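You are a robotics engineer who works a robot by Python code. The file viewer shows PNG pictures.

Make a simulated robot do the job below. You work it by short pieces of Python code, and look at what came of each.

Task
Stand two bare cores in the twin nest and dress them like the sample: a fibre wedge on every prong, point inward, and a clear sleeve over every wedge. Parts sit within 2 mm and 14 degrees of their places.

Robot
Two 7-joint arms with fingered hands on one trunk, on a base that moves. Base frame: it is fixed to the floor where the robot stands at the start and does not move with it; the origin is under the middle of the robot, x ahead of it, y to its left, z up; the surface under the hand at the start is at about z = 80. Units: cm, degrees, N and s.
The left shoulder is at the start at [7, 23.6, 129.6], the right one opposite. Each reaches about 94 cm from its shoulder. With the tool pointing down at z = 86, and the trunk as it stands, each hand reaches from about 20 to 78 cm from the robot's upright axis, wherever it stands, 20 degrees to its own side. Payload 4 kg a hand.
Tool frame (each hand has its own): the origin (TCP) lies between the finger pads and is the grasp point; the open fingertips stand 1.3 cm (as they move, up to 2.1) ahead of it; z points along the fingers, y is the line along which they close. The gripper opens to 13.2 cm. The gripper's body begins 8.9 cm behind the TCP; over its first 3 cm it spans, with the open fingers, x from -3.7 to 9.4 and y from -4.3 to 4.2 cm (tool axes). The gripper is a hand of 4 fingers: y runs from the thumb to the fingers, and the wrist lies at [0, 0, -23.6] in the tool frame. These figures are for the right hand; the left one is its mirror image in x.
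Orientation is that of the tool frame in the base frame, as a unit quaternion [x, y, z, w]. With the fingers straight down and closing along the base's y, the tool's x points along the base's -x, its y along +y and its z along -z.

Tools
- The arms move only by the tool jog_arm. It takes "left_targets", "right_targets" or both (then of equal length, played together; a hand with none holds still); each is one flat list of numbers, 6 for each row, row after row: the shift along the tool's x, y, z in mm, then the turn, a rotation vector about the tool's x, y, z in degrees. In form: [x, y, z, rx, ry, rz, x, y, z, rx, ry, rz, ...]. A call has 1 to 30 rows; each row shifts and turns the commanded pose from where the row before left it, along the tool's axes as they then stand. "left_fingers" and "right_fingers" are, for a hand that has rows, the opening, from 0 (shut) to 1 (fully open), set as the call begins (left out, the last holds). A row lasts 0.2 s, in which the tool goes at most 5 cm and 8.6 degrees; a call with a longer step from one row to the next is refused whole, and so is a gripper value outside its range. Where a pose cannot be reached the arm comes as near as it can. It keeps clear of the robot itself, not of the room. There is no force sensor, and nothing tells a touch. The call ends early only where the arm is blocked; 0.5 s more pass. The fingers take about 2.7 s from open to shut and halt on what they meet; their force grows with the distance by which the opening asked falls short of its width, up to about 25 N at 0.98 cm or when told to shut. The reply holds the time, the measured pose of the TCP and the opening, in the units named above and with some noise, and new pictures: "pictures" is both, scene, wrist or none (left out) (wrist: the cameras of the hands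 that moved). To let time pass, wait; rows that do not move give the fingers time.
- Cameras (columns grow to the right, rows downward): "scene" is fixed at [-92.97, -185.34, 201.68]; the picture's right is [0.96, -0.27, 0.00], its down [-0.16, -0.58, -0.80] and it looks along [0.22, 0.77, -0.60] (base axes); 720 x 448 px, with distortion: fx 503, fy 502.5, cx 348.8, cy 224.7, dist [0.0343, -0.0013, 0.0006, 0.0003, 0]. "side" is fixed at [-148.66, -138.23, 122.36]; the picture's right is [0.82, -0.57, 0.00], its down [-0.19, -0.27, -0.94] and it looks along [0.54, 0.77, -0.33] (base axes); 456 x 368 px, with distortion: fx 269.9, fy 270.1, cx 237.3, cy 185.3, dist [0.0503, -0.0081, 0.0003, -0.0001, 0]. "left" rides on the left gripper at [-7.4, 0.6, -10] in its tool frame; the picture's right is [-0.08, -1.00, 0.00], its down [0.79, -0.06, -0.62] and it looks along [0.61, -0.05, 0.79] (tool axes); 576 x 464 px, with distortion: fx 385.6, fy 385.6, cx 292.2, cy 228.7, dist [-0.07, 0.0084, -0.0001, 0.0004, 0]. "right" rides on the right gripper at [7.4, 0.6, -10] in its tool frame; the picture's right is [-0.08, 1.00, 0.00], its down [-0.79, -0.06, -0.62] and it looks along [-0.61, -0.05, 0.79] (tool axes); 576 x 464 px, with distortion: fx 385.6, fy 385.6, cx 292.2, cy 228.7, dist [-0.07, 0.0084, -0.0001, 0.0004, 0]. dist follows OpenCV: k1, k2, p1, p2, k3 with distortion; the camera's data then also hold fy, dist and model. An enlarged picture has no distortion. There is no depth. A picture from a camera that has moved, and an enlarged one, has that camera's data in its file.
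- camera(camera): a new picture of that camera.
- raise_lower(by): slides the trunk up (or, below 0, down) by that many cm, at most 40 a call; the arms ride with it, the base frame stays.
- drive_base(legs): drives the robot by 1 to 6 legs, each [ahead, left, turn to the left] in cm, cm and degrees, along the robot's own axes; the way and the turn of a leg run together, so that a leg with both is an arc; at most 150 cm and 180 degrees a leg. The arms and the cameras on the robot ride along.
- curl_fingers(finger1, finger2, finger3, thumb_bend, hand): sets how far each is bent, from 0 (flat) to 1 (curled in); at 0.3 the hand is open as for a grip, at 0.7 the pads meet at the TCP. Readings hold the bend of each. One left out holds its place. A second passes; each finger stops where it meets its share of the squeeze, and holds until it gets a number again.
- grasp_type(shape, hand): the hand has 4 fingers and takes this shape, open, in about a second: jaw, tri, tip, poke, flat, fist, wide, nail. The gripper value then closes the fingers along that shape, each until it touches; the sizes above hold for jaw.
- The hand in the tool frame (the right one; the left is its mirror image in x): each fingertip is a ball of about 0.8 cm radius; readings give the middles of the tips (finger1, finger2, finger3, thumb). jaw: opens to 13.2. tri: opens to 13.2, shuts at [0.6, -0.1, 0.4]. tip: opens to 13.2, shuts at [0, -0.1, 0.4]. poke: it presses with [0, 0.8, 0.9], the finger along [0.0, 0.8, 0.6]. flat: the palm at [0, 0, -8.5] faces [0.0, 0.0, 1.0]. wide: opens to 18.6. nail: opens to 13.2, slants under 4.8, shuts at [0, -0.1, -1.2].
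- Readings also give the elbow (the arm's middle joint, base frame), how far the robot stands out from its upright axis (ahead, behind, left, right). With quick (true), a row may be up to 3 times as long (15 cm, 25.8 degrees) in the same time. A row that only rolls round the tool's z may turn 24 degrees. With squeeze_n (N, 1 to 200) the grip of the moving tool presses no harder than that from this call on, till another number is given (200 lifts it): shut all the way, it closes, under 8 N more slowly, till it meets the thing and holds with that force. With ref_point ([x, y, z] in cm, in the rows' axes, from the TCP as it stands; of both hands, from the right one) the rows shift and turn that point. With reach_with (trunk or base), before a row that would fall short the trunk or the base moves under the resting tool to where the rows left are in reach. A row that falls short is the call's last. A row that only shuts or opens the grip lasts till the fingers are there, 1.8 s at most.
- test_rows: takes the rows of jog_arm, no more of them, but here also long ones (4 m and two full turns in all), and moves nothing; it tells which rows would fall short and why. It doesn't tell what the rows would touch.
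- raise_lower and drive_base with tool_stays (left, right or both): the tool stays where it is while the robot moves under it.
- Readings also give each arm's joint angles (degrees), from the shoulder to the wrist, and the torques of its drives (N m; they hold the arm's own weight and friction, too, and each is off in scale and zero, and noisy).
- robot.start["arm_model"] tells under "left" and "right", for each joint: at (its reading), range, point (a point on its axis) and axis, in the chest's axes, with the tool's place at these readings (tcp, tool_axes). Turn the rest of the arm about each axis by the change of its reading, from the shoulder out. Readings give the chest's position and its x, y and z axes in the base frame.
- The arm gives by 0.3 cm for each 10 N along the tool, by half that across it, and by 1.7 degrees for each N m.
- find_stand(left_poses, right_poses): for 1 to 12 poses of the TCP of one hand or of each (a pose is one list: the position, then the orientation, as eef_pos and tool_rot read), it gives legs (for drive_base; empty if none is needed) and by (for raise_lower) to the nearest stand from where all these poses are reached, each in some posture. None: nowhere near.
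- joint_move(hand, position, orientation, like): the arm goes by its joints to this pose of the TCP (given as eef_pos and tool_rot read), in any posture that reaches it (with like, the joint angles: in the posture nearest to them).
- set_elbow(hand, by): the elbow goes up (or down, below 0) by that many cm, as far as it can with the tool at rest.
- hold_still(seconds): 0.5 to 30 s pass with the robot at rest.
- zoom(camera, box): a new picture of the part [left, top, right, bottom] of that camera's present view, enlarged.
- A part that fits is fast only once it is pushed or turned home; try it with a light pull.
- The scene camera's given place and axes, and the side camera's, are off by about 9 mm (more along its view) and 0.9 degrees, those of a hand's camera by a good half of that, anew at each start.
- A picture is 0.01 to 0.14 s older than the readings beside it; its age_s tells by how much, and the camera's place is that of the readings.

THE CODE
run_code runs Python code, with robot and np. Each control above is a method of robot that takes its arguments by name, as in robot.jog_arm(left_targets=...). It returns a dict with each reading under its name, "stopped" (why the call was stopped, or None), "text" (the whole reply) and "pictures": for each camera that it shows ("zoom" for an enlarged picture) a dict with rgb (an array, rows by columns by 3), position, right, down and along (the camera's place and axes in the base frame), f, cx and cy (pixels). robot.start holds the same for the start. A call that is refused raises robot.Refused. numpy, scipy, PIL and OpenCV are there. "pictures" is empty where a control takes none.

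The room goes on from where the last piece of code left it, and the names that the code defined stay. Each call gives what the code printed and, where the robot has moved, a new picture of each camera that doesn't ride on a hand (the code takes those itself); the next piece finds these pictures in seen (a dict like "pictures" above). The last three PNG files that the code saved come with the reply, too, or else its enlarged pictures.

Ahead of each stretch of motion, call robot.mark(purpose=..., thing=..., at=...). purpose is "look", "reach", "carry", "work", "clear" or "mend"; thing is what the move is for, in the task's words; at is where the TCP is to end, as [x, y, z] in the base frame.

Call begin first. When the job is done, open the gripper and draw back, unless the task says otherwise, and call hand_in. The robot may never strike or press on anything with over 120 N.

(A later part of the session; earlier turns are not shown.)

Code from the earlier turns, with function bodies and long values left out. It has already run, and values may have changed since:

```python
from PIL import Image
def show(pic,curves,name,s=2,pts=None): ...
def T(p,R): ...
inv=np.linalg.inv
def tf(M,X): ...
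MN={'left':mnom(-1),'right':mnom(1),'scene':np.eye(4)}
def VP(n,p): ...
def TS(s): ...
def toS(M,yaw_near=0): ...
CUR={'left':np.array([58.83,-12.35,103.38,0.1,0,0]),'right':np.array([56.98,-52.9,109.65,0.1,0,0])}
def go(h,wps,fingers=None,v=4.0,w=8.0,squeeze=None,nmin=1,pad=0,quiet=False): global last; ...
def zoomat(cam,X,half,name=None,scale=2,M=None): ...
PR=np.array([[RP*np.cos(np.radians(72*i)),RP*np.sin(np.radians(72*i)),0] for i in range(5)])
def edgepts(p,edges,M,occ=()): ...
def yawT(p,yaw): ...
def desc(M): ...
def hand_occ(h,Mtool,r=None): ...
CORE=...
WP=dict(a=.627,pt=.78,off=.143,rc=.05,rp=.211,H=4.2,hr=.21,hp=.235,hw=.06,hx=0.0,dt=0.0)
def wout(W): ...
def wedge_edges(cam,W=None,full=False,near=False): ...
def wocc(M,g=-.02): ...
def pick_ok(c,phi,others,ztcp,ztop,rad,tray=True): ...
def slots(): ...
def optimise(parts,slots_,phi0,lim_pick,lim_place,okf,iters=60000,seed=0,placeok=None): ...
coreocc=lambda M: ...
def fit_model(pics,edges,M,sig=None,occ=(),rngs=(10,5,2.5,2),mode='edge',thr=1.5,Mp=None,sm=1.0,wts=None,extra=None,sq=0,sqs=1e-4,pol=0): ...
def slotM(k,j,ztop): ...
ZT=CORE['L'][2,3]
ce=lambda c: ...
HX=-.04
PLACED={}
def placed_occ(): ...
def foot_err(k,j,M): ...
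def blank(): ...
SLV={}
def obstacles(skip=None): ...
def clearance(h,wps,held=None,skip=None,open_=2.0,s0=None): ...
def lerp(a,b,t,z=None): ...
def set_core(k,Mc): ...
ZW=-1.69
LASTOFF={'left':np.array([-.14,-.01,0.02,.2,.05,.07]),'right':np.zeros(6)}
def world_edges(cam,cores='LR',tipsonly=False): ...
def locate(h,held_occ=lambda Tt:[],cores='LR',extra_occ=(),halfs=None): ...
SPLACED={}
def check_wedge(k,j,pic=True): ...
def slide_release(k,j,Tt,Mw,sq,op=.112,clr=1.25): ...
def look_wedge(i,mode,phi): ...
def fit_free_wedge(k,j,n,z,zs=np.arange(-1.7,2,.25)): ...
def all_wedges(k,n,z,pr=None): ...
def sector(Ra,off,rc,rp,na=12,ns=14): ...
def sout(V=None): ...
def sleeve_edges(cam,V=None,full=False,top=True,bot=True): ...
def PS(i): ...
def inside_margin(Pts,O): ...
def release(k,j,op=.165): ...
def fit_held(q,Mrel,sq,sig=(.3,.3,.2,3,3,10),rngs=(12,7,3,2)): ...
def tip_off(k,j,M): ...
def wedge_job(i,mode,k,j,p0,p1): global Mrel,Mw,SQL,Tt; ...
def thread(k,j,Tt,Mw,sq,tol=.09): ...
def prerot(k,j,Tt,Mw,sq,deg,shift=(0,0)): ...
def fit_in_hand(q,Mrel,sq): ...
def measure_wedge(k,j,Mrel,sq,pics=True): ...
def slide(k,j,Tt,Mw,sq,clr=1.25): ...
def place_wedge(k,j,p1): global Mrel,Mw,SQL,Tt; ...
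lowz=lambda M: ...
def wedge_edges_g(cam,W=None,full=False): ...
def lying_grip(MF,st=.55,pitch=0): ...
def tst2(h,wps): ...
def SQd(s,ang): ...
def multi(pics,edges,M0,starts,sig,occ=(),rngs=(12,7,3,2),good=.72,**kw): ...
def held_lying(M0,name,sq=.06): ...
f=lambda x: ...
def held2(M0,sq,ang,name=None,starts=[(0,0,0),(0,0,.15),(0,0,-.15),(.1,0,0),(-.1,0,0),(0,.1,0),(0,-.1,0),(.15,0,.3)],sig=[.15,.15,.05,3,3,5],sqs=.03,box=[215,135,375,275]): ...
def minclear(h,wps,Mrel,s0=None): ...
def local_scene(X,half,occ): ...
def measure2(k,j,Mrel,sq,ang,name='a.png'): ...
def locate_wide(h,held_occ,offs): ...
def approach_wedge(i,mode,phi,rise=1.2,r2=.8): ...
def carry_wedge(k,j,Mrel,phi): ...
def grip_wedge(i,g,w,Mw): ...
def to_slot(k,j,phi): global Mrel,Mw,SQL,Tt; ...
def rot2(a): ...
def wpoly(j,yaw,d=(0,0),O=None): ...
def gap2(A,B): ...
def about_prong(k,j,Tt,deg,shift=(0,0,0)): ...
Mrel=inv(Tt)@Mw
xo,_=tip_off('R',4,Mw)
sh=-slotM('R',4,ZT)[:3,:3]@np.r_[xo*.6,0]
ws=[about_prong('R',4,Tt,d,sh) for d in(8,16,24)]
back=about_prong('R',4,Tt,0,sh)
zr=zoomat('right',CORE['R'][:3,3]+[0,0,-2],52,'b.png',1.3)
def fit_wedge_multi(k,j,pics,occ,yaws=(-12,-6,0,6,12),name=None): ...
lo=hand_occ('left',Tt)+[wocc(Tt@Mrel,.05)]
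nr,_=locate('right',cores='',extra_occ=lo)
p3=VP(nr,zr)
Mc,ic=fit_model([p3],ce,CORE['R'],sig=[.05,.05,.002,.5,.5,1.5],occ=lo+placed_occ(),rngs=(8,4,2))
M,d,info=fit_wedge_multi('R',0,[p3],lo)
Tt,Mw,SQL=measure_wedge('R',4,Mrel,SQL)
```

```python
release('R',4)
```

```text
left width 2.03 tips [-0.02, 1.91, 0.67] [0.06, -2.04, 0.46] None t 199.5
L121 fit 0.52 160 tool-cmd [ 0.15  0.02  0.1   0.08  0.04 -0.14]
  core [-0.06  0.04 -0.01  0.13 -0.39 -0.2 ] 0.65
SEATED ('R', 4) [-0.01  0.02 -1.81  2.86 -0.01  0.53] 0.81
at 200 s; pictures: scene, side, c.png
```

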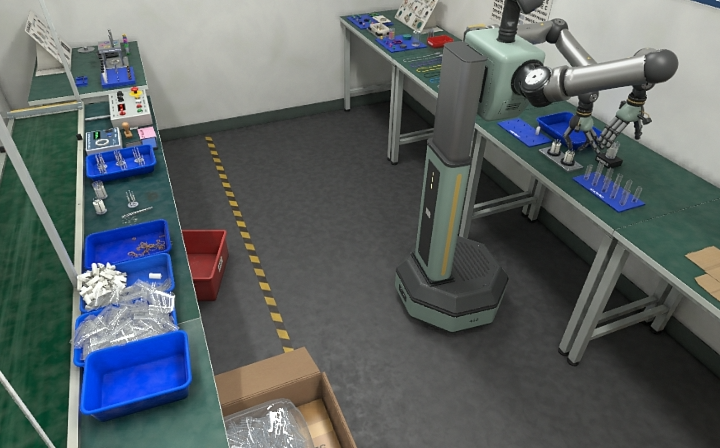

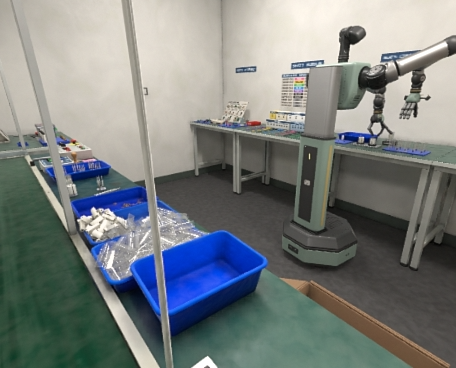

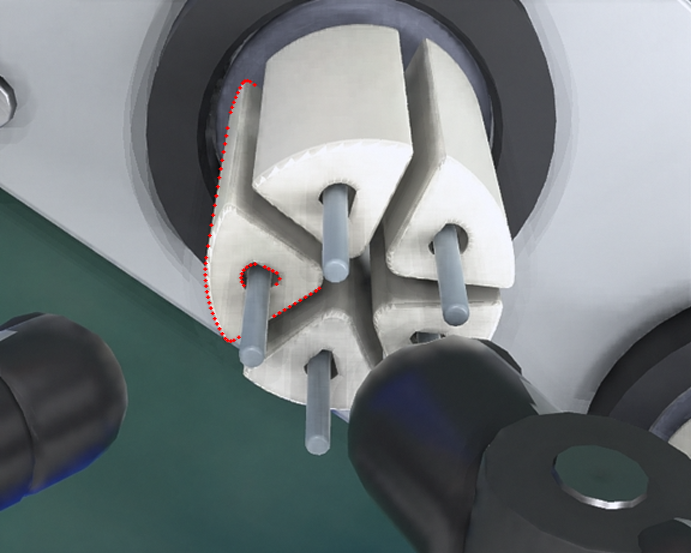

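```python
def survey(k,hands=('left','right'),name='c.png',core=True):
    pics=[];lo=[]
    Ts={h:TS(CUR[h]+LASTOFF[h]) for h in('left','right')};lo=hand_occ('left',Ts['left'])+hand_occ('right',Ts['right'])
    for h in hands:
        n,Tt=locate(h,cores='',extra_occ=lo);X=CORE[k][:3,3]+[0,0,-2.5];dep=np.linalg.norm(X-tf(Tt,MN[h][:3,3]))
        p=VP(n,zoomat(h,X,max(48,3.6*385/dep)));p['sm']=1 if h=='left' else 1.4;pics.append(p)
    if core:
        Mc,ic=fit_model(pics,ce,CORE[k],sig=[.1,.1,.002,.01,.01,2],occ=lo+placed_occ(),rngs=(10,5,3,2));print('core',(desc(Mc)-desc(CORE[k])).round(3),ic['per'])
        if ic['inl']>.4: set_core(k,Mc)
    for j in range(5):
        if (k,j) in PLACED:
            y0=desc(inv(slotM(k,j,ZT))@PLACED[(k,j)])[3];M,d,info=fit_wedge_multi(k,j,pics,lo,yaws=(y0,y0-4,y0+4))
            if info['inl']>.5 and info['n']>20: PLACED[(k,j)]=M
    ims=[show(p,[edgepts(p,wedge_edges,M,lo+[wocc(M_) for q_,M_ in PLACED.items() if q_!=q]) for q,M in PLACED.items() if q[0]==k],None,1.3)[:590] for p in pics]
    Image.fromarray(np.hstack(ims)).save(name)
survey('R')
g,w,Mw=approach_wedge(9,0,114)
Mrel,SQL,ok=grip_wedge(9,g,w,Mw);assert ok>.5 and SQL>.05
to_slot('L',1,51)
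```

```text
L122 fit 0.48 146 tool-cmd [ 0.15  0.03  0.12  0.02 -0.02 -0.24]
R123 fit 0.54 272 tool-cmd [ 0.07 -0.14 -0.11  0.04  0.18 -0.2 ]
core [-0.06   0.058 -0.001  0.118 -0.001 -0.   ] [0.61, 0.31]
('R', 0) [ 0.01  0.04 -1.7   8.07 -0.09  0.04] [0.74, 0.62] 33
('R', 1) [ 0.01 -0.04 -1.71  5.3  -0.04  0.36] [0.81, 0.73] 60
('R', 2) [ 0.02 -0.04 -1.72 -2.89  0.1  -0.24] [0.74, 0.42] 87
('R', 3) [-0.03 -0.03 -1.7  -0.38 -0.05 -0.28] [0.81, 0.46] 129
('R', 4) [-0.01 -0.02 -1.71  3.   -0.1  -0.03] [0.69, 0.47] 101
clear (np.float64(0.79), 'w9', 1, [57.5, 0.4, 87.0, 23.8]) every row is in reach
left cmd [57.51  0.37 86.96 23.82 -4.4  -0.1 ] read-cmd [ 0.04  0.11 -0.11  0.08 -0.3   0.16] w 2.03 j [103.3, 31.3, -128.0, 109.5, -61.7, 1.5, -81.8] t 205.7
wedge 9 [-0.022 -0.025 -0.111 -0.5  ] 0.7
clear (np.float64(1.61), 'tray', 3, [57.5, 0.3, 84.8, 23.4])
before closing [ 0.03 -0.02  0.02] 0.73
left width 0.85 tips [-0.01, 1.24, 0.47] [-0.02, -1.52, 0.41] None t 208.2
in hand [-0.1  -0.01  0.07  0.12 -1.67  1.54] [ 0.01 -0.04 -0.13] 0.69 0.096 [[1.31, -0.06, -0.54], [-1.45, 0.0, -0.61]]
clear (np.float64(1.05), 'coreL', 10, [55.6, -14.4, 93.6, -36.1])
left cmd [ 55.24 -16.87  92.85 -40.65  -2.72  -0.14] read-cmd [ 0.02  0.04  0.03 -0.21  0.03  0.16] w 0.99 j [105.8, 10.3, -116.7, 109.7, -64.8, 5.3, -123.7] t 211.5
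{'med': 0.17, 'inl': 0.7, 'n': 80, 'per': [0.7], 'sq': 0.124} [ 0.079 -0.005  0.056  0.007  4.529  0.378]
R125 fit 0.52 309 tool-cmd [ 0.08 -0.15 -0.08  0.02  0.18 -0.18]
L126 fit 0.49 229 tool-cmd [-0.1   0.15  0.14 -0.14 -0.31 -0.19]
  left   foot [-0.043  0.18   1.027] yaw,lean [0.5 4.3 0. ] [0.71] 0.125
  stereo foot [-0.039  0.129  1.08 ] yaw,lean [-0.4  4.1  0.2] [0.58, 0.09] 0.128
  slip [ 0.   -0.   -0.    0.09  0.04  0.22]
at 212 s; pictures: scene, side, c.png, b.png, a.png
```

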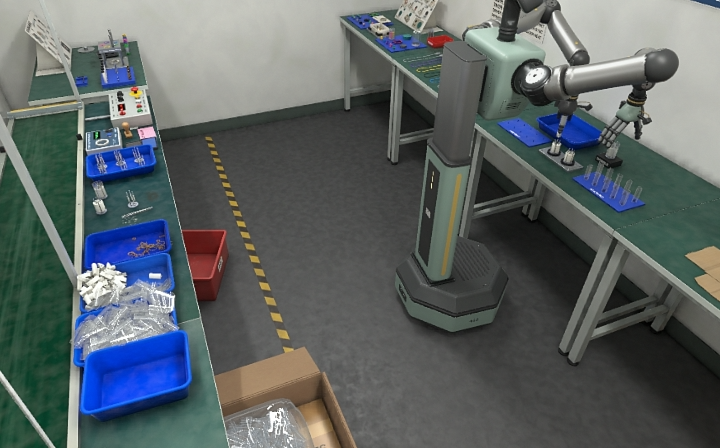

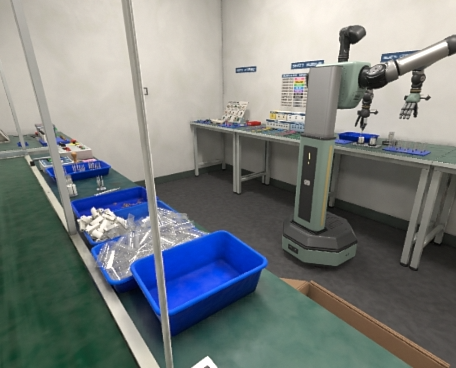

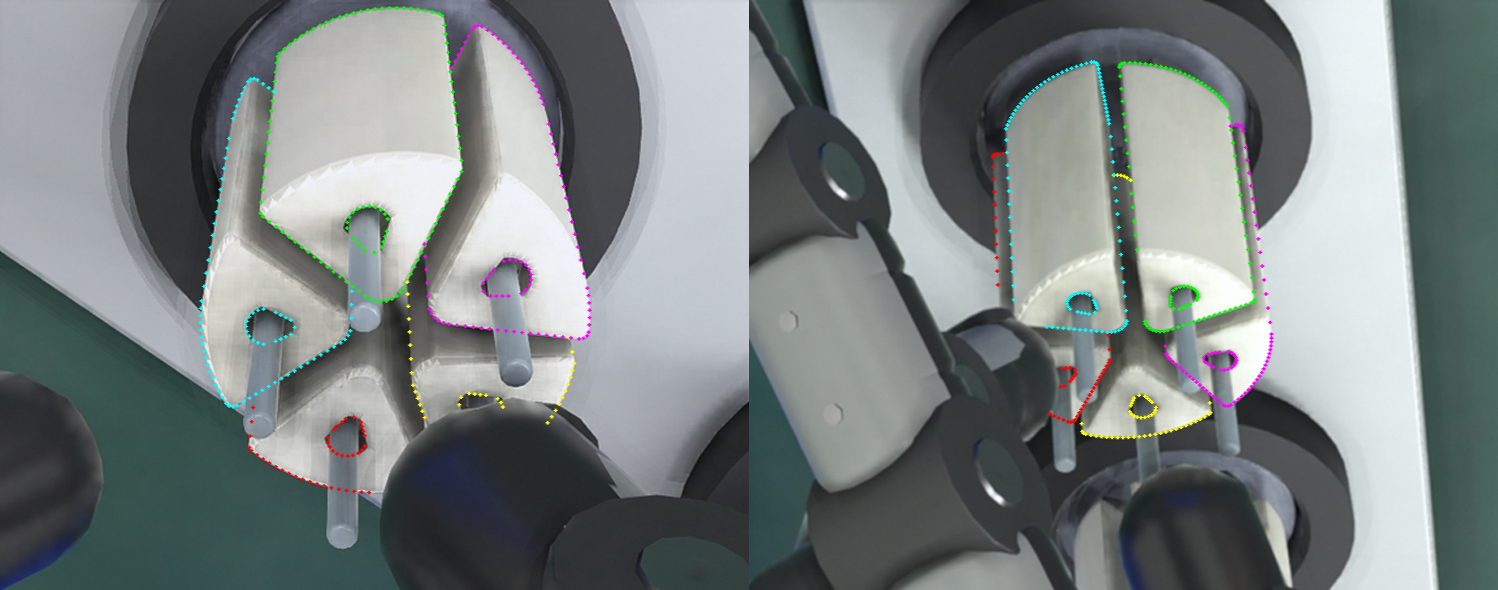

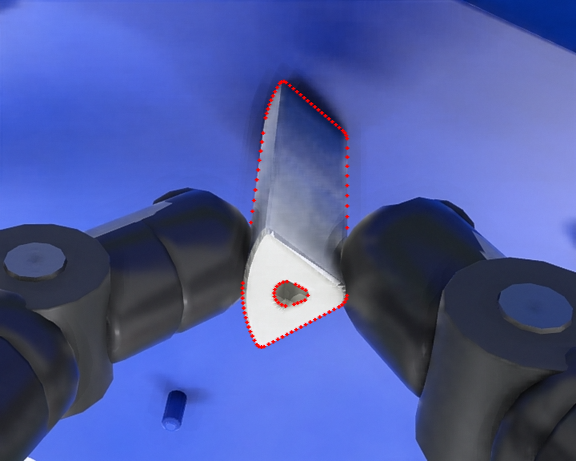

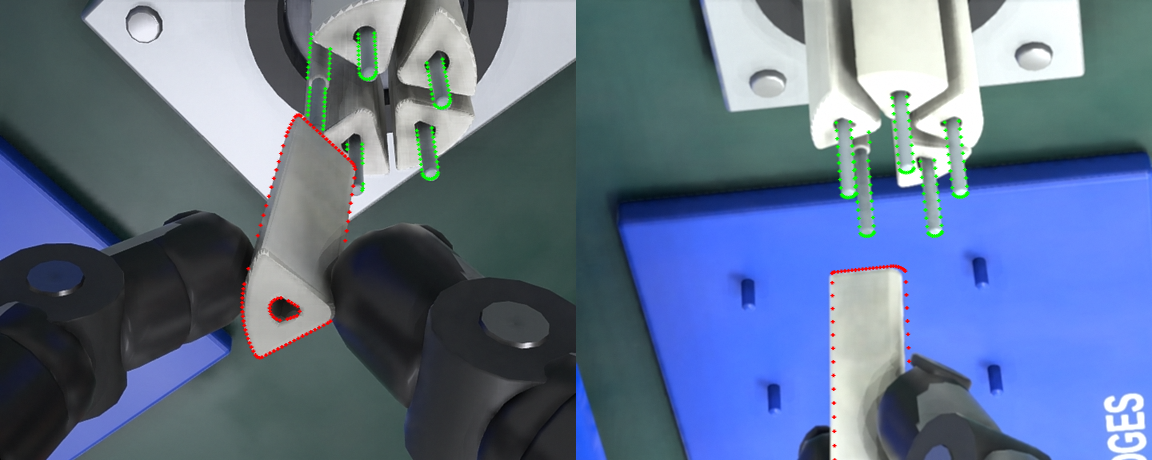

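```python
ok,Tt,Mw,SQL=thread('L',1,Tt,Mw,SQL,tol=.1)
if ok: Tt,Mw,SQL=slide('L',1,Tt,Mw,SQL);tip_off('L',1,Mw)
```

```text
R127 fit 0.53 312 tool-cmd [ 0.07 -0.15 -0.09  0.02  0.15 -0.2 ]
L128 fit 0.53 292 tool-cmd [-0.06  0.19  0.01 -0.09 -0.08 -0.13]
  left   foot [0.032 0.008 0.119] yaw,lean [-0.   0.2 -0. ] [0.76] 0.125
  stereo foot [ 0.034 -0.02   0.152] yaw,lean [-0.9  0.1  0. ] [0.62, 0.34] 0.127
  slip [ 0.    0.01 -0.   -0.07  0.   -0.07]
R129 fit 0.54 319 tool-cmd [ 0.07 -0.15 -0.08  0.01  0.16 -0.2 ]
L130 fit 0.5 258 tool-cmd [-0.07  0.24  0.14 -0.11 -0.17 -0.18]
  left   foot [ 0.124  0.044 -0.325] yaw,lean [ 0.4 -1.6  0.1] [0.81] 0.124
  stereo foot [ 0.121  0.001 -0.257] yaw,lean [-0.2 -1.7 -0.1] [0.69, 0.31] 0.128
  slip [-0.05  0.01 -0.   -0.01 -1.76  0.48]
THREADED [0.044 0.123 0.   ] -0.3252069886164328
R131 fit 0.51 301 tool-cmd [ 0.08 -0.15 -0.09  0.01  0.15 -0.19]
L132 fit 0.49 237 tool-cmd [-0.01  0.15  0.05  0.1  -0.75  0.06]
  left   foot [ 0.066  0.017 -2.185] yaw,lean [ 0.3 -2.1 -1.8] [0.67] 0.119
  stereo foot [ 0.062 -0.048 -2.07 ] yaw,lean [-0.5 -2.3 -2.3] [0.59, 0.58] 0.12
  slip [-0.05 -0.08  0.09  1.91 -1.64 -0.42]
at tip level [-0.019 -0.107] foot [ 0.062 -0.03  -2.074] top [-0.092 -0.177  1.862] yaw -0.222
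at 216 s; pictures: scene, side, a.png
```

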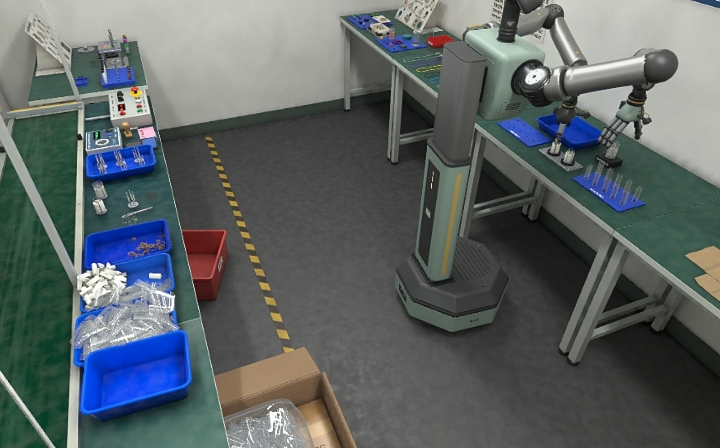

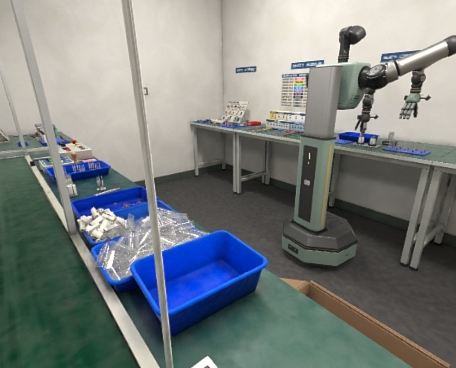

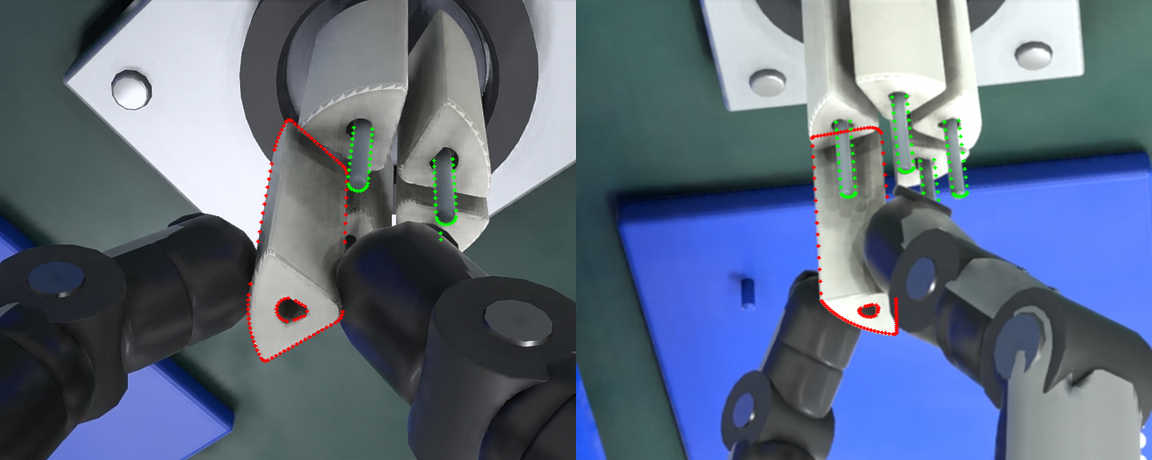

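```python
Mrel=inv(Tt)@Mw;TtL=Tt
PLACED[('L',1)]=Mw.copy()
def survey2(k,skip,name='c.png',extra=()):
    pics=[];Ts={h:TS(CUR[h]+LASTOFF[h]) for h in('left','right')};lo=hand_occ('left',Ts['left'])+hand_occ('right',Ts['right'])+list(extra)
    for h in('left','right'):
        n,Tt=locate(h,extra_occ=lo);X=CORE[k][:3,3]+[0,0,-2.5];dep=np.linalg.norm(X-tf(Tt,MN[h][:3,3]))
        p=VP(n,zoomat(h,X,max(48,3.6*385/dep)));p['sm']=1 if h=='left' else 1.4;pics.append(p)
    for j in range(5):
        if (k,j) in PLACED and j not in skip:
            y0=desc(inv(slotM(k,j,ZT))@PLACED[(k,j)])[3];M,d,info=fit_wedge_multi(k,j,pics,lo,yaws=(y0,y0-5,y0+5,y0-10,y0+10))
            if info['inl']>.45 and info['n']>20: PLACED[(k,j)]=M
    ims=[show(p,[edgepts(p,wedge_edges,M,lo+[wocc(M_) for q_,M_ in PLACED.items() if q_!=q]) for q,M in PLACED.items() if q[0]==k],None,1.3)[:590] for p in pics]
    Image.fromarray(np.hstack(ims)).save(name)
survey2('L',[1])
```

```text
L133 fit 0.52 249 tool-cmd [-0.01  0.14  0.06  0.1  -0.77  0.08]
R134 fit 0.42 381 tool-cmd [ 0.04 -0.16  0.04  0.02  0.28 -0.05]
('L', 0) [-0.    0.04 -1.64  9.88  0.27 -0.37] [0.72, 0.59] 124
('L', 2) [-0.02 -0.07 -1.64  3.37 -0.    0.47] [0.8, 0.53] 23
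('L', 3) [ -0.05  -0.02  -1.63 -10.55  -0.12   0.09] [0.6, 0.71] 76
('L', 4) [ 0.03  0.02 -1.64 -7.15  0.37  0.13] [0.73, 0.58] 135
at 216 s; pictures: c.png
```

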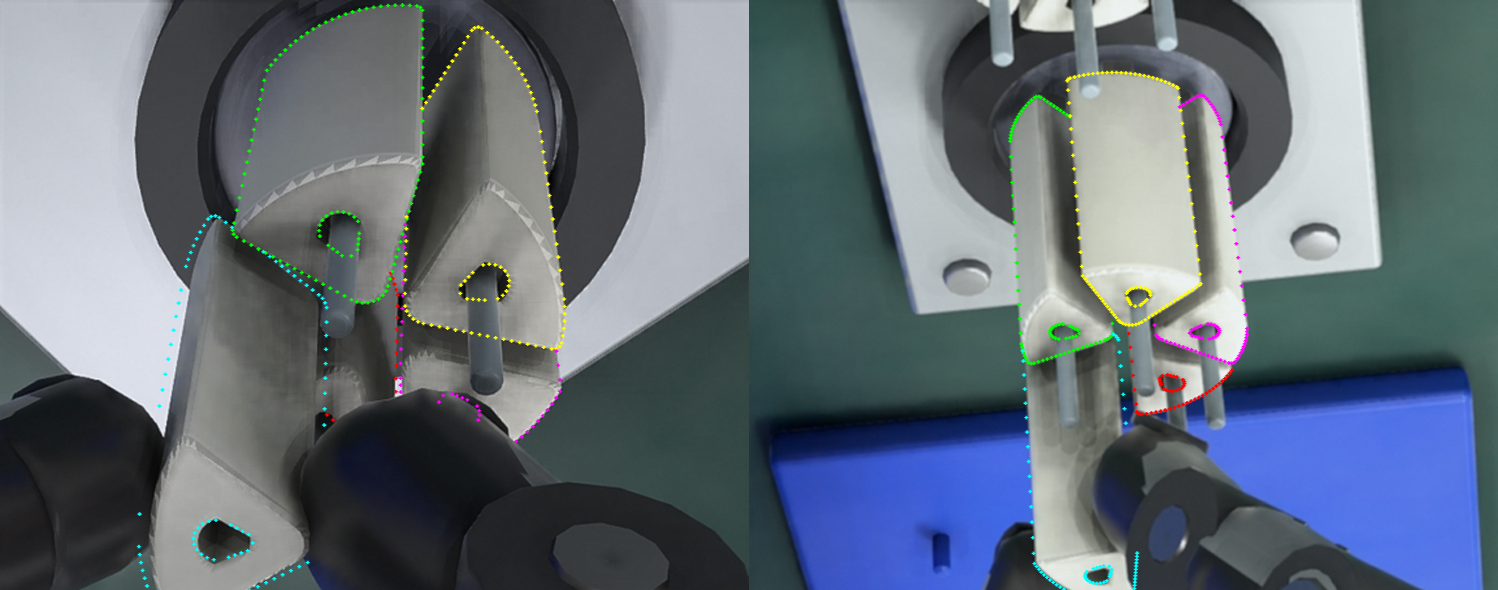

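```python
Tt=TtL
sh=slotM('L',1,ZT)[:3,:3]@np.r_[.03,.1,0]
ws=[about_prong('L',1,Tt,d,sh) for d in(-6,-12)];print(tst2('left',ws))
back=about_prong('L',1,Tt,0,sh)
robot.mark(purpose='work',thing='fibre wedge',at=[float(x) for x in ws[-1][:3]])
go('left',ws,v=.4,w=3.5,pad=1)
PLACED[('L',1)]=TS(CUR['left']+LASTOFF['left'])@Mrel
survey2('L',[1,2,3])
```

```text
every row is in reach
left cmd [ 55.17 -17.17  89.73 -53.53  -5.39  -0.16] read-cmd [ 0.01  0.23 -0.06 -0.01 -0.05  0.08] w 1.11 j [104.9, 6.8, -121.2, 109.3, -61.6, 1.0, -134.1] t 217.3
L135 fit 0.56 265 tool-cmd [ 0.02  0.13  0.07 -0.03 -0.29  0.26]
R136 fit 0.45 415 tool-cmd [ 0.02 -0.16  0.04  0.02  0.27 -0.05]
('L', 0) [-0.02 -0.03 -1.66  9.44  0.18 -1.02] [0.77, 0.66] 146
('L', 4) [ 0.02 -0.   -1.67 -7.34  0.33 -0.01] [0.72, 0.66] 149
at 217 s; pictures: scene, side, c.png
```

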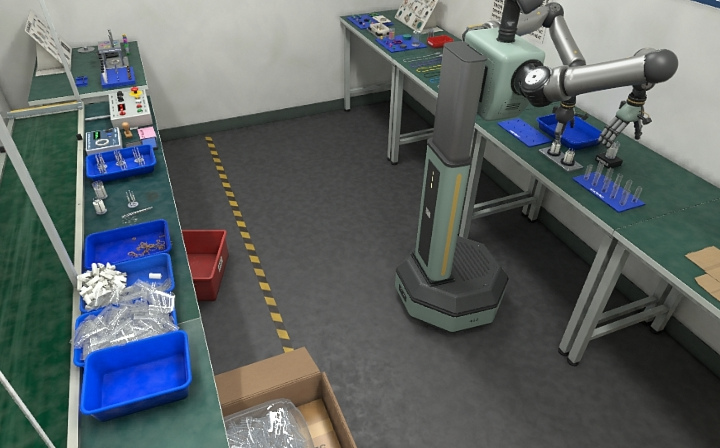

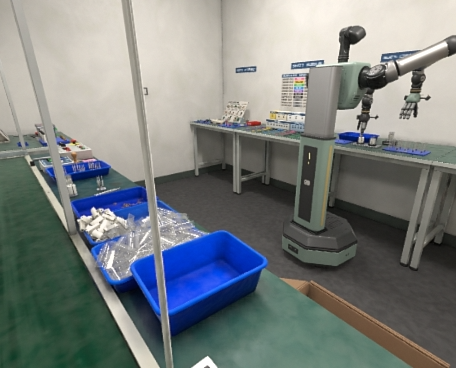

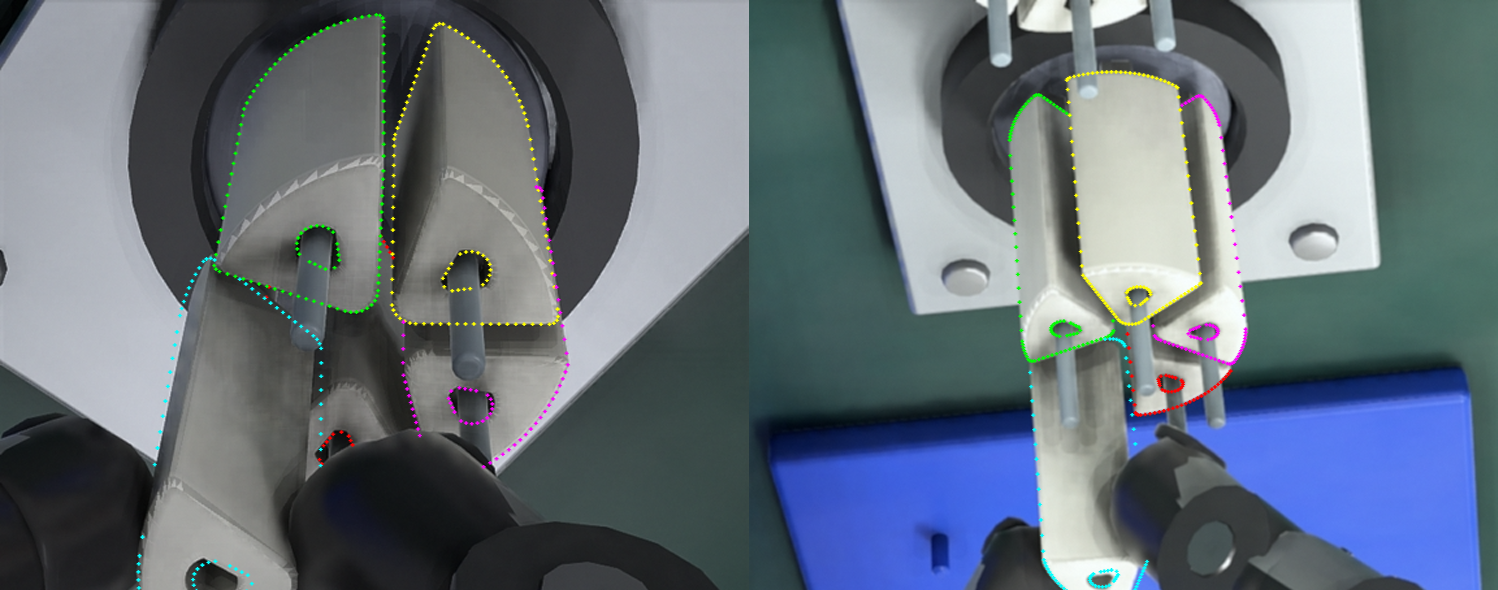

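```python
Tt2=TS(CUR['left']+LASTOFF['left'])
go('left',[about_prong('L',1,Tt2,-6)],v=.4,w=2.5,pad=1)
PLACED[('L',1)]=TS(CUR['left']+LASTOFF['left'])@Mrel
survey2('L',[1,2,3])
```

```text
left cmd [ 55.17 -17.17  89.73 -59.53  -5.41  -0.19] read-cmd [ 0.08  0.2   0.11  0.09 -0.02  0.39] w 1.12 j [105.5, 6.6, -121.7, 109.8, -60.7, 0.7, -139.4] t 218.4
L137 fit 0.62 249 tool-cmd [ 0.02  0.1   0.12  0.12 -0.3   0.48]
R138 fit 0.42 388 tool-cmd [ 0.03 -0.15  0.04  0.02  0.26 -0.03]
('L', 0) [-0.   -0.09 -1.66  7.62  0.24 -1.07] [0.6, 0.66] 117
('L', 4) [ 0.02 -0.   -1.67 -7.6   0.36  0.09] [0.77, 0.63] 147
at 219 s; pictures: scene, side, c.png
```

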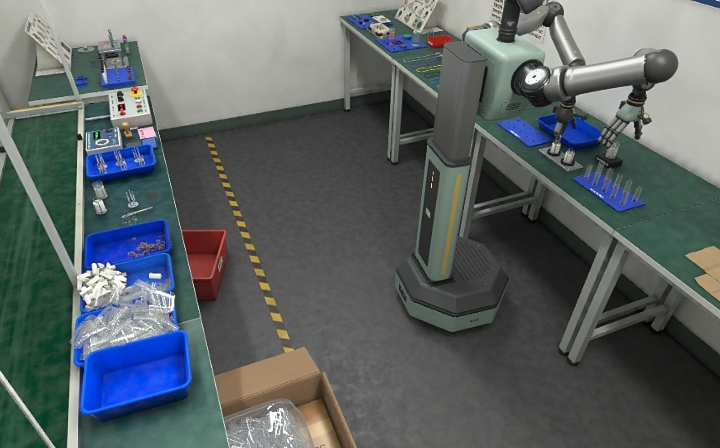

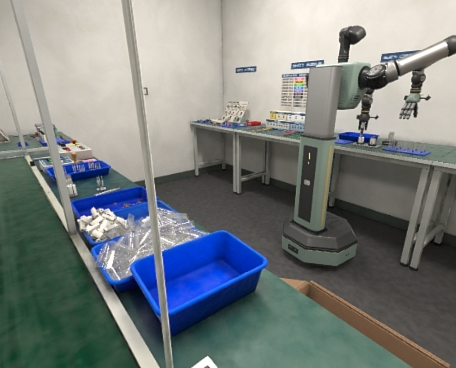

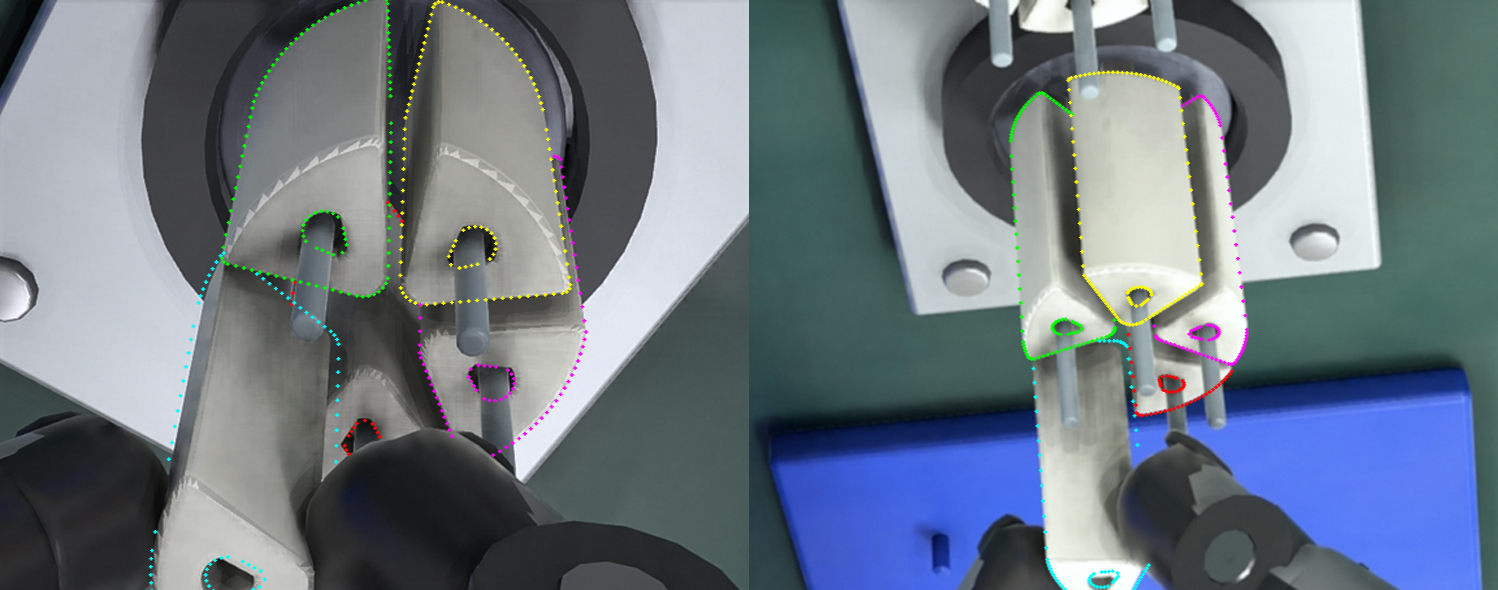

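```python
Tt2=TS(CUR['left']+LASTOFF['left'])
w1=about_prong('L',1,Tt2,-5.5)
go('left',[w1],v=.4,w=2.2,pad=1,quiet=True)
go('left',[back],v=.4,w=6,pad=1)
Tt,Mw,SQL=measure_wedge('L',1,Mrel,SQL) if PLACED.pop(('L',1)) is not None else None
tip_off('L',1,Mw)
PLACED[('L',1)]=Mw
survey2('L',[1])
```

```text
left cmd [ 55.18 -17.14  89.73 -41.54  -5.36  -0.  ] read-cmd [ 0.03  0.1   0.01 -0.23 -0.14  0.38] w 1.12 j [103.6, 6.5, -119.5, 107.8, -64.3, 1.9, -123.2] t 221.2
R139 fit 0.51 311 tool-cmd [ 0.06 -0.12 -0.09  0.02  0.17 -0.16]
core moved [ 0.008  0.072  0.001 -0.854] 0.53
L140 fit 0.57 260 tool-cmd [-0.04  0.2   0.05 -0.19 -0.17  0.31]
  left   foot [ 0.044 -0.034 -2.109] yaw,lean [ 0.9 -0.8  0.2] [0.71] 0.117
  stereo foot [ 0.051 -0.009 -2.157] yaw,lean [ 0.4 -0.9  0.4] [0.7, 0.53] 0.112
  slip [ 0.08  0.05 -0.03 -2.76  0.75  0.21]
at tip level [ 0.015 -0.003] foot [ 0.048 -0.016 -2.113] top [-0.014  0.008  1.829] yaw 0.574
L141 fit 0.53 244 tool-cmd [-0.04  0.21  0.05 -0.19 -0.17  0.3 ]
R142 fit 0.44 396 tool-cmd [ 0.03 -0.14  0.05 -0.01  0.23 -0.02]
('L', 0) [ 0.   -0.07 -1.66  3.66  0.12  0.16] [0.81, 0.63] 142
('L', 2) [-0.01 -0.04 -1.68  4.28  0.32  0.19] [0.73, 0.8] 31
('L', 3) [ -0.02  -0.    -1.66 -10.07  -0.08   0.02] [0.79, 0.69] 83
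('L', 4) [ 0.04 -0.   -1.66 -7.17 -0.17  0.14] [0.79, 0.75] 147
at 221 s; pictures: scene, side, a.png, c.png
```

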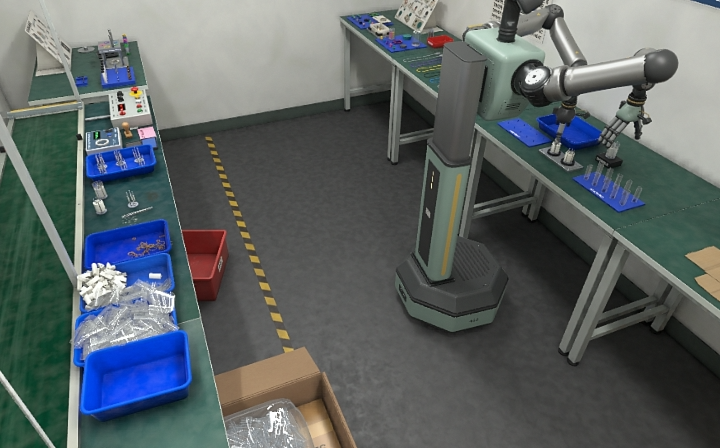

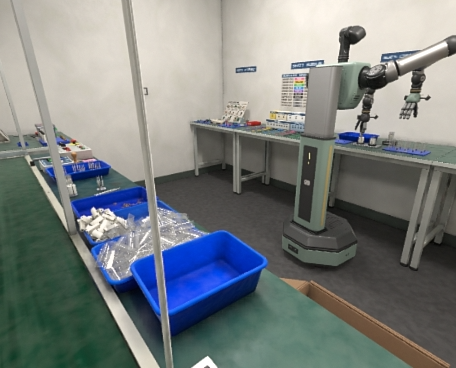

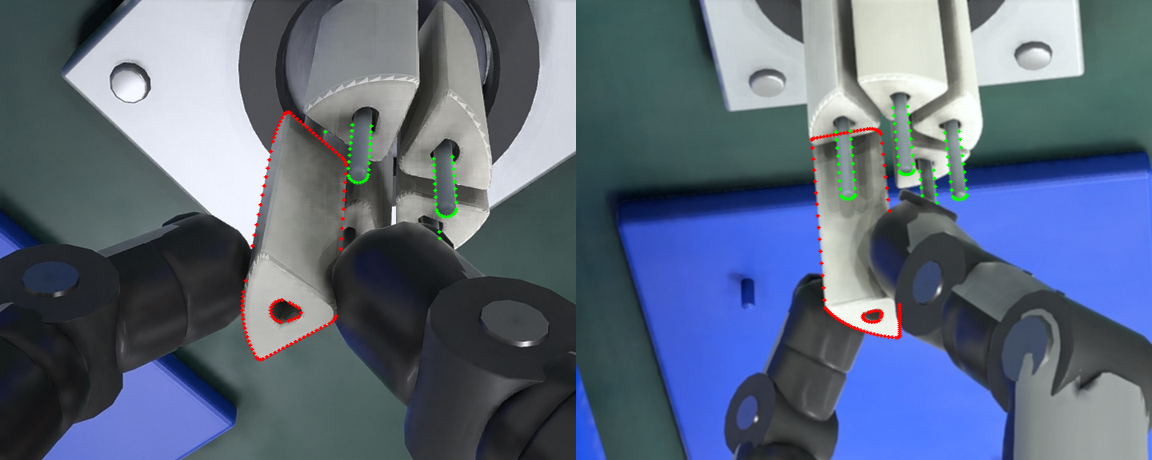

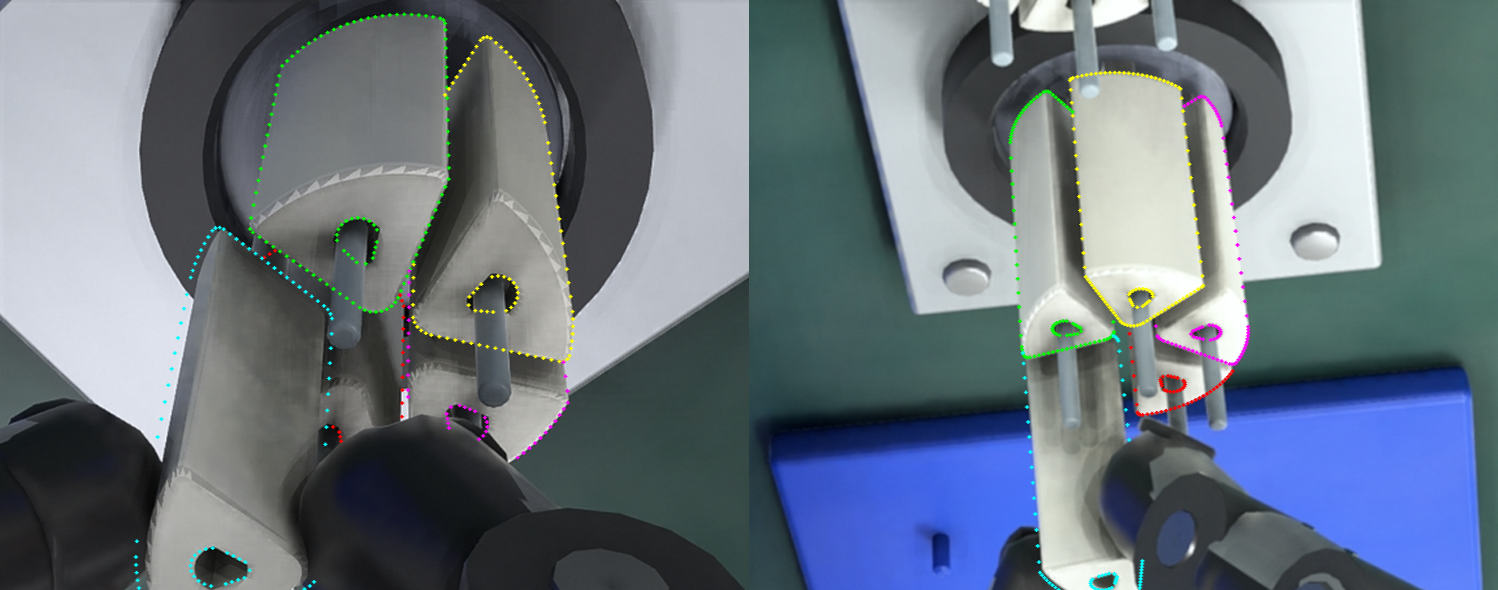

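```python
release('L',1)
survey('L')
```

```text
left width 2.19 tips [0.01, 1.8, 0.52] [-0.02, -2.06, 0.33] None t 222.7
L143 fit 0.62 194 tool-cmd [ 0.01  0.15  0.09 -0.32 -0.14  0.49]
  core [ 0.01 -0.04 -0.   -0.1  -0.06 -0.24] 0.61
SEATED ('L', 1) [-0.03  0.03 -1.76  4.02  0.22 -0.06] 0.78
L144 fit 0.63 205 tool-cmd [ 0.01  0.15  0.08 -0.32 -0.15  0.47]
R145 fit 0.49 300 tool-cmd [ 0.06 -0.13 -0.1   0.02  0.17 -0.17]
core [ 0.001 -0.047 -0.001 -0.034  0.001 -0.001] [0.59, 0.53]
('L', 0) [-0.01 -0.06 -1.68  3.76  0.15 -0.21] [0.85, 0.72] 153
('L', 1) [-0.03 -0.01 -1.68  3.87 -0.03 -0.43] [0.73, 0.61] 77
('L', 2) [-0.01 -0.05 -1.69  3.6  -0.17  0.08] [0.65, 0.75] 41
('L', 3) [ -0.02  -0.02  -1.68 -10.17   0.18  -0.11] [0.77, 0.77] 83
('L', 4) [ 0.03 -0.01 -1.68 -7.1   0.26  0.06] [0.79, 0.75] 148
at 223 s; pictures: scene, side, c.png
```

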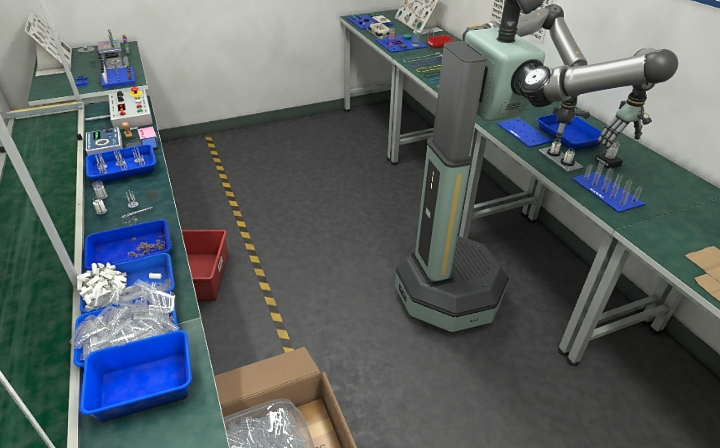

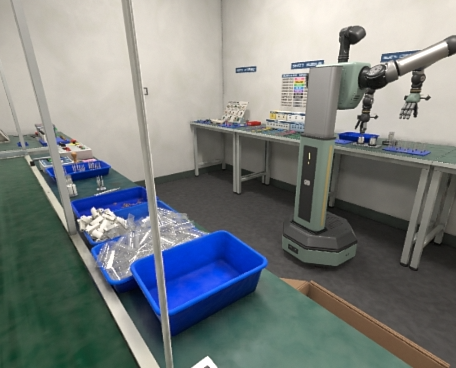

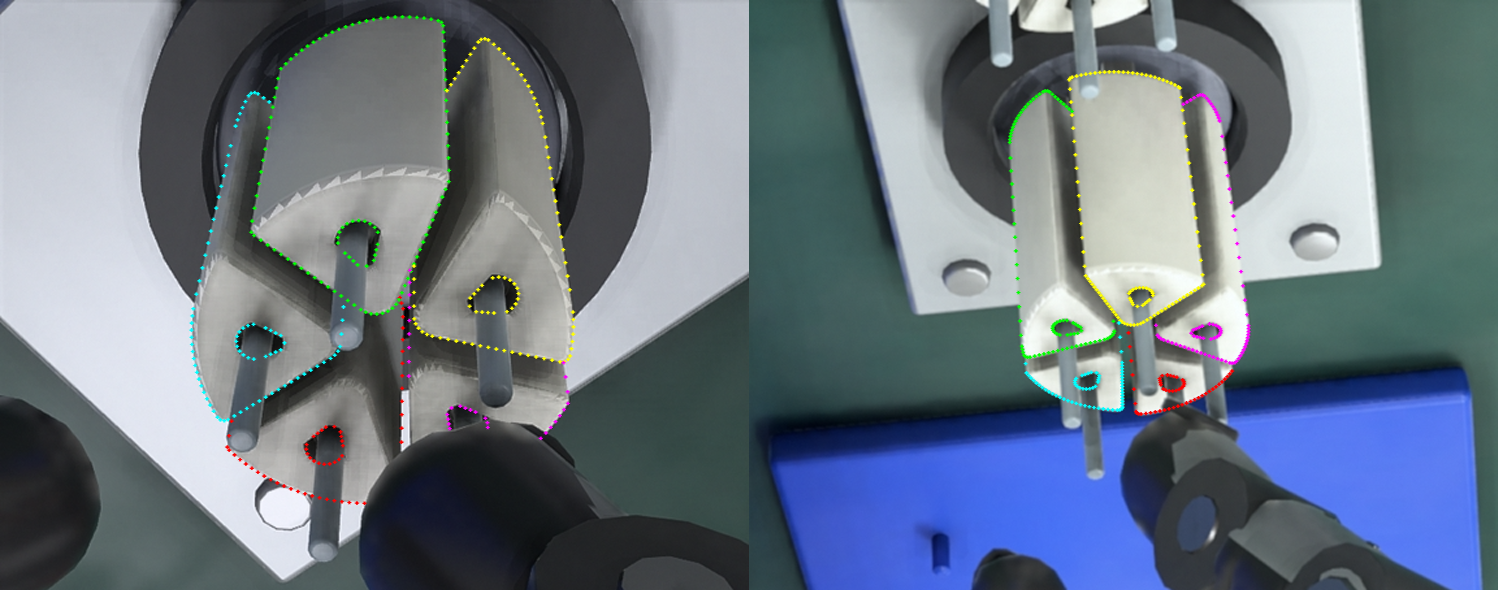

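```python
from scipy.optimize import minimize
def wedge2d(k,j):
    M=inv(CORE[k])@PLACED[(k,j)];O=wout(WP);return tf(M,np.c_[O,np.zeros(len(O))])[:,:2]
def spoly(j,x): return (sout()@rot2(x[2]).T+[1.15+x[0],x[1]])@rot2(72*j).T
def room(k,j,x,nb=True):
    S_=spoly(j,x);m=[inside_margin(wedge2d(k,j),S_)]
    for d in(-1,1):
        q=(j+d)%5
        if (k,q) not in SPLACED and nb: m.append(gap2(S_,wedge2d(k,q)))
    return m
def best_room(k,j,ylim=12,pen=.002):
    y0=desc(inv(slotM(k,j,ZT))@PLACED[(k,j)])[3];best=None
    for s in(0,y0/2,y0):
        f=lambda x:-min(room(k,j,[x[0],x[1],np.clip(x[2]*50,-ylim,ylim)]))+pen*abs(x[2]*50)
        r=minimize(f,[0,0,s/50],method='Nelder-Mead',options=dict(xatol=1e-3,fatol=1e-4,initial_simplex=np.array([0,0,s/50])+np.vstack([np.zeros(3),np.eye(3)*.05])))
        if best is None or r.fun<best.fun: best=r
    x=best.x*[1,1,50];x[2]=np.clip(x[2],-ylim,ylim);return x,room(k,j,x)
for k in'RL':
    for j in range(5):
        x,m=best_room(k,j);print(k,j,'dir',round(desc(slotM(k,j,ZT))[3]),x.round(2),np.round(m,3),'nominal',np.round(room(k,j,[-.03,0,0]),3),'gap to next',round(gap2(wedge2d(k,j),wedge2d(k,(j+1)%5)),2))
for nm,p in[('s1',[55.3,-39.8,87.5]),('s5',[57.3,-59.7,87.5]),('s10',[63.3,-59.1,87.5]),('R',[55.2,-26.9,90]),('L',[54.4,-17.9,90]),('Lh',[54.4,-17.9,96])]:
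    out=[]
    for y in(-120,-105,-90,-75,210,225,240,255,270):
        mid=[*p[:2],98,(y+90)/2,0,0];t=tst2('right',[mid,[*p,y,-4.5,0]]);out.append((y,int(t.startswith('every'))))
    print(nm,out)
```

```text
R 0 dir 22 [-0.06  0.04  5.3 ] [0.091 0.189 0.091] nominal [-0.034  0.153  0.116] gap to next 0.18
R 1 dir 94 [-0.01 -0.04  4.79] [0.086 0.086 0.086] nominal [0.036 0.046 0.117] gap to next 0.18
R 2 dir 166 [-0.06 -0.05  0.01] [0.09  0.09  0.154] nominal [0.036 0.144 0.13 ] gap to next 0.26
R 3 dir -122 [-0.11 -0.04 -0.02] [0.119 0.131 0.119] nominal [0.049 0.205 0.136] gap to next 0.24
R 4 dir -50 [-0.09 -0.02  1.76] [0.118 0.118 0.154] nominal [0.056 0.183 0.164] gap to next 0.3
L 0 dir -22 [-0.09 -0.04 -0.  ] [0.087 0.087 0.124] nominal [0.019 0.156 0.129] gap to next 0.29
L 1 dir 50 [-0.08 -0.02  3.63] [0.108 0.172 0.108] nominal [0.041 0.17  0.107] gap to next 0.22
L 2 dir 122 [-0.05 -0.07  0.41] [0.056 0.058 0.056] nominal [0.026 0.122 0.021] gap to next 0.11
L 3 dir -166 [-0.1  -0.04 -2.74] [0.055 0.055 0.131] nominal [-0.06   0.171  0.098] gap to next 0.27
L 4 dir -94 [-0.05 -0.02 -2.83] [0.087 0.101 0.087] nominal [0.018 0.113 0.1  ] gap to next 0.17
s1 [(-120, 0), (-105, 0), (-90, 1), (-75, 1), (210, 1), (225, 1), (240, 1), (255, 1), (270, 0)]
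s5 [(-120, 1), (-105, 1), (-90, 1), (-75, 1), (210, 1), (225, 0), (240, 0), (255, 0), (270, 0)]
s10 [(-120, 1), (-105, 1), (-90, 1), (-75, 1), (210, 1), (225, 0), (240, 0), (255, 0), (270, 0)]
R [(-120, 0), (-105, 0), (-90, 0), (-75, 0), (210, 0), (225, 0), (240, 0), (255, 0), (270, 0)]
L [(-120, 0), (-105, 0), (-90, 0), (-75, 0), (210, 0), (225, 0), (240, 0), (255, 0), (270, 0)]
Lh [(-120, 0), (-105, 0), (-90, 0), (-75, 0), (210, 0), (225, 0), (240, 0), (255, 0), (270, 0)]
at 223 s; pictures: scene, side
```

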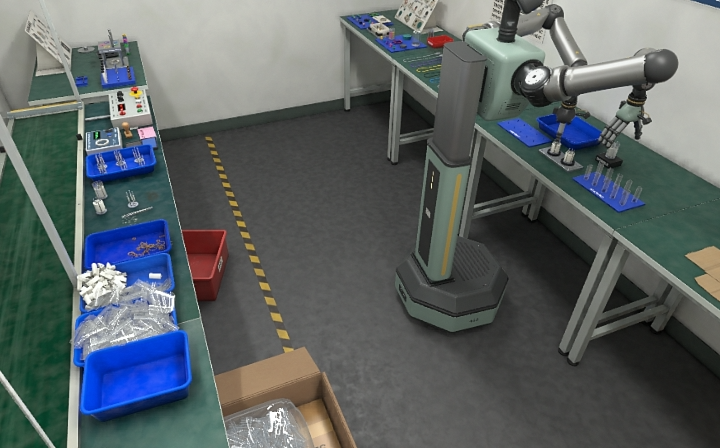

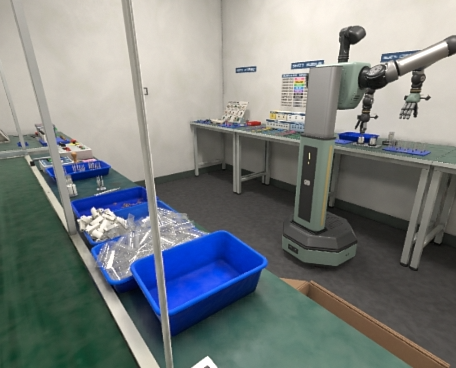

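```python
def oks(c,ph,o):
    m=pick_ok(c,ph,o,87.5,87.6,1.25,tray=False)
    e=np.array([np.cos(np.radians(ph)),np.sin(np.radians(ph))]);l=np.array([-e[1],e[0]])
    for s in(-2.3,2.3):
        for y in(7.8,8.8,9.6,10.3):
            q=c[:2]+e*y+l*s;m=min(m,np.linalg.norm(q-[73.7,-30.5])-2.2-.85)
    return m
def plok(s,m,prev):
    k,j=s[:2];pk=[p for p in prev if p[0]==k];c=0
    if k=='L' and sum(p[0]=='R' for p in prev)<5: c+=60
    if not pk: c+=0 if (k,j) in(('R',0),('L',3)) else 25
    elif not any((p[1]-j)%5 in(1,4) for p in pk): c+=15
    return c+(.7 if m else 0)
res=[optimise(SLV,slots(),180,lambda i:(0,300),(5,300),oks,iters=40000,seed=s,placeok=plok) for s in range(4)]
for c,r in res: print(round(c,1),r)
print({i:[round(oks(SLV[i][:3,3],desc(SLV[i])[3]+180*m,[]),1) for m in(0,1)] for i in SLV})
```

```text
178.4 [(5, 1, 'R', 0, 238, 202), (10, 1, 'R', 1, 297, 274), (3, 0, 'R', 2, 252, 166), (1, 1, 'R', 4, 150, 130), (7, 1, 'R', 3, 57, 58), (2, 1, 'L', 3, 1, 14), (4, 0, 'L', 2, 86, 122), (9, 1, 'L', 1, 159, 230), (8, 0, 'L', 4, 273, 266), (6, 1, 'L', 0, 219, 158)]
172.2 [(5, 1, 'R', 0, 238, 202), (1, 1, 'R', 4, 150, 130), (2, 0, 'R', 3, 181, 238), (6, 1, 'R', 1, 219, 274), (3, 0, 'R', 2, 252, 166), (8, 1, 'L', 3, 93, 14), (7, 1, 'L', 4, 57, 86), (4, 0, 'L', 2, 86, 122), (9, 1, 'L', 0, 159, 158), (10, 0, 'L', 1, 117, 50)]
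187.4 [(5, 1, 'R', 0, 238, 202), (10, 1, 'R', 1, 297, 274), (3, 0, 'R', 2, 252, 166), (9, 1, 'R', 4, 159, 130), (2, 0, 'R', 3, 181, 238), (8, 0, 'L', 3, 273, 194), (1, 1, 'L', 4, 150, 86), (7, 1, 'L', 0, 57, 158), (4, 0, 'L', 2, 86, 122), (6, 0, 'L', 1, 39, 50)]
173.1 [(1, 1, 'R', 0, 150, 202), (5, 1, 'R', 1, 238, 274), (3, 0, 'R', 2, 252, 166), (2, 0, 'R', 3, 181, 238), (6, 1, 'R', 4, 219, 130), (8, 1, 'L', 3, 93, 14), (7, 1, 'L', 4, 57, 86), (4, 0, 'L', 2, 86, 122), (9, 1, 'L', 0, 159, 158), (10, 0, 'L', 1, 117, 50)]
{1: [9, np.float64(6.1)], 2: [9, 9], 3: [9, 9], 4: [9, 9], 5: [9, 9], 6: [np.float64(2.0), 9], 7: [9, np.float64(4.6)], 8: [9, 9], 9: [9, 9], 10: [9, 9]}
at 223 s; pictures: none, as the robot has not moved
```

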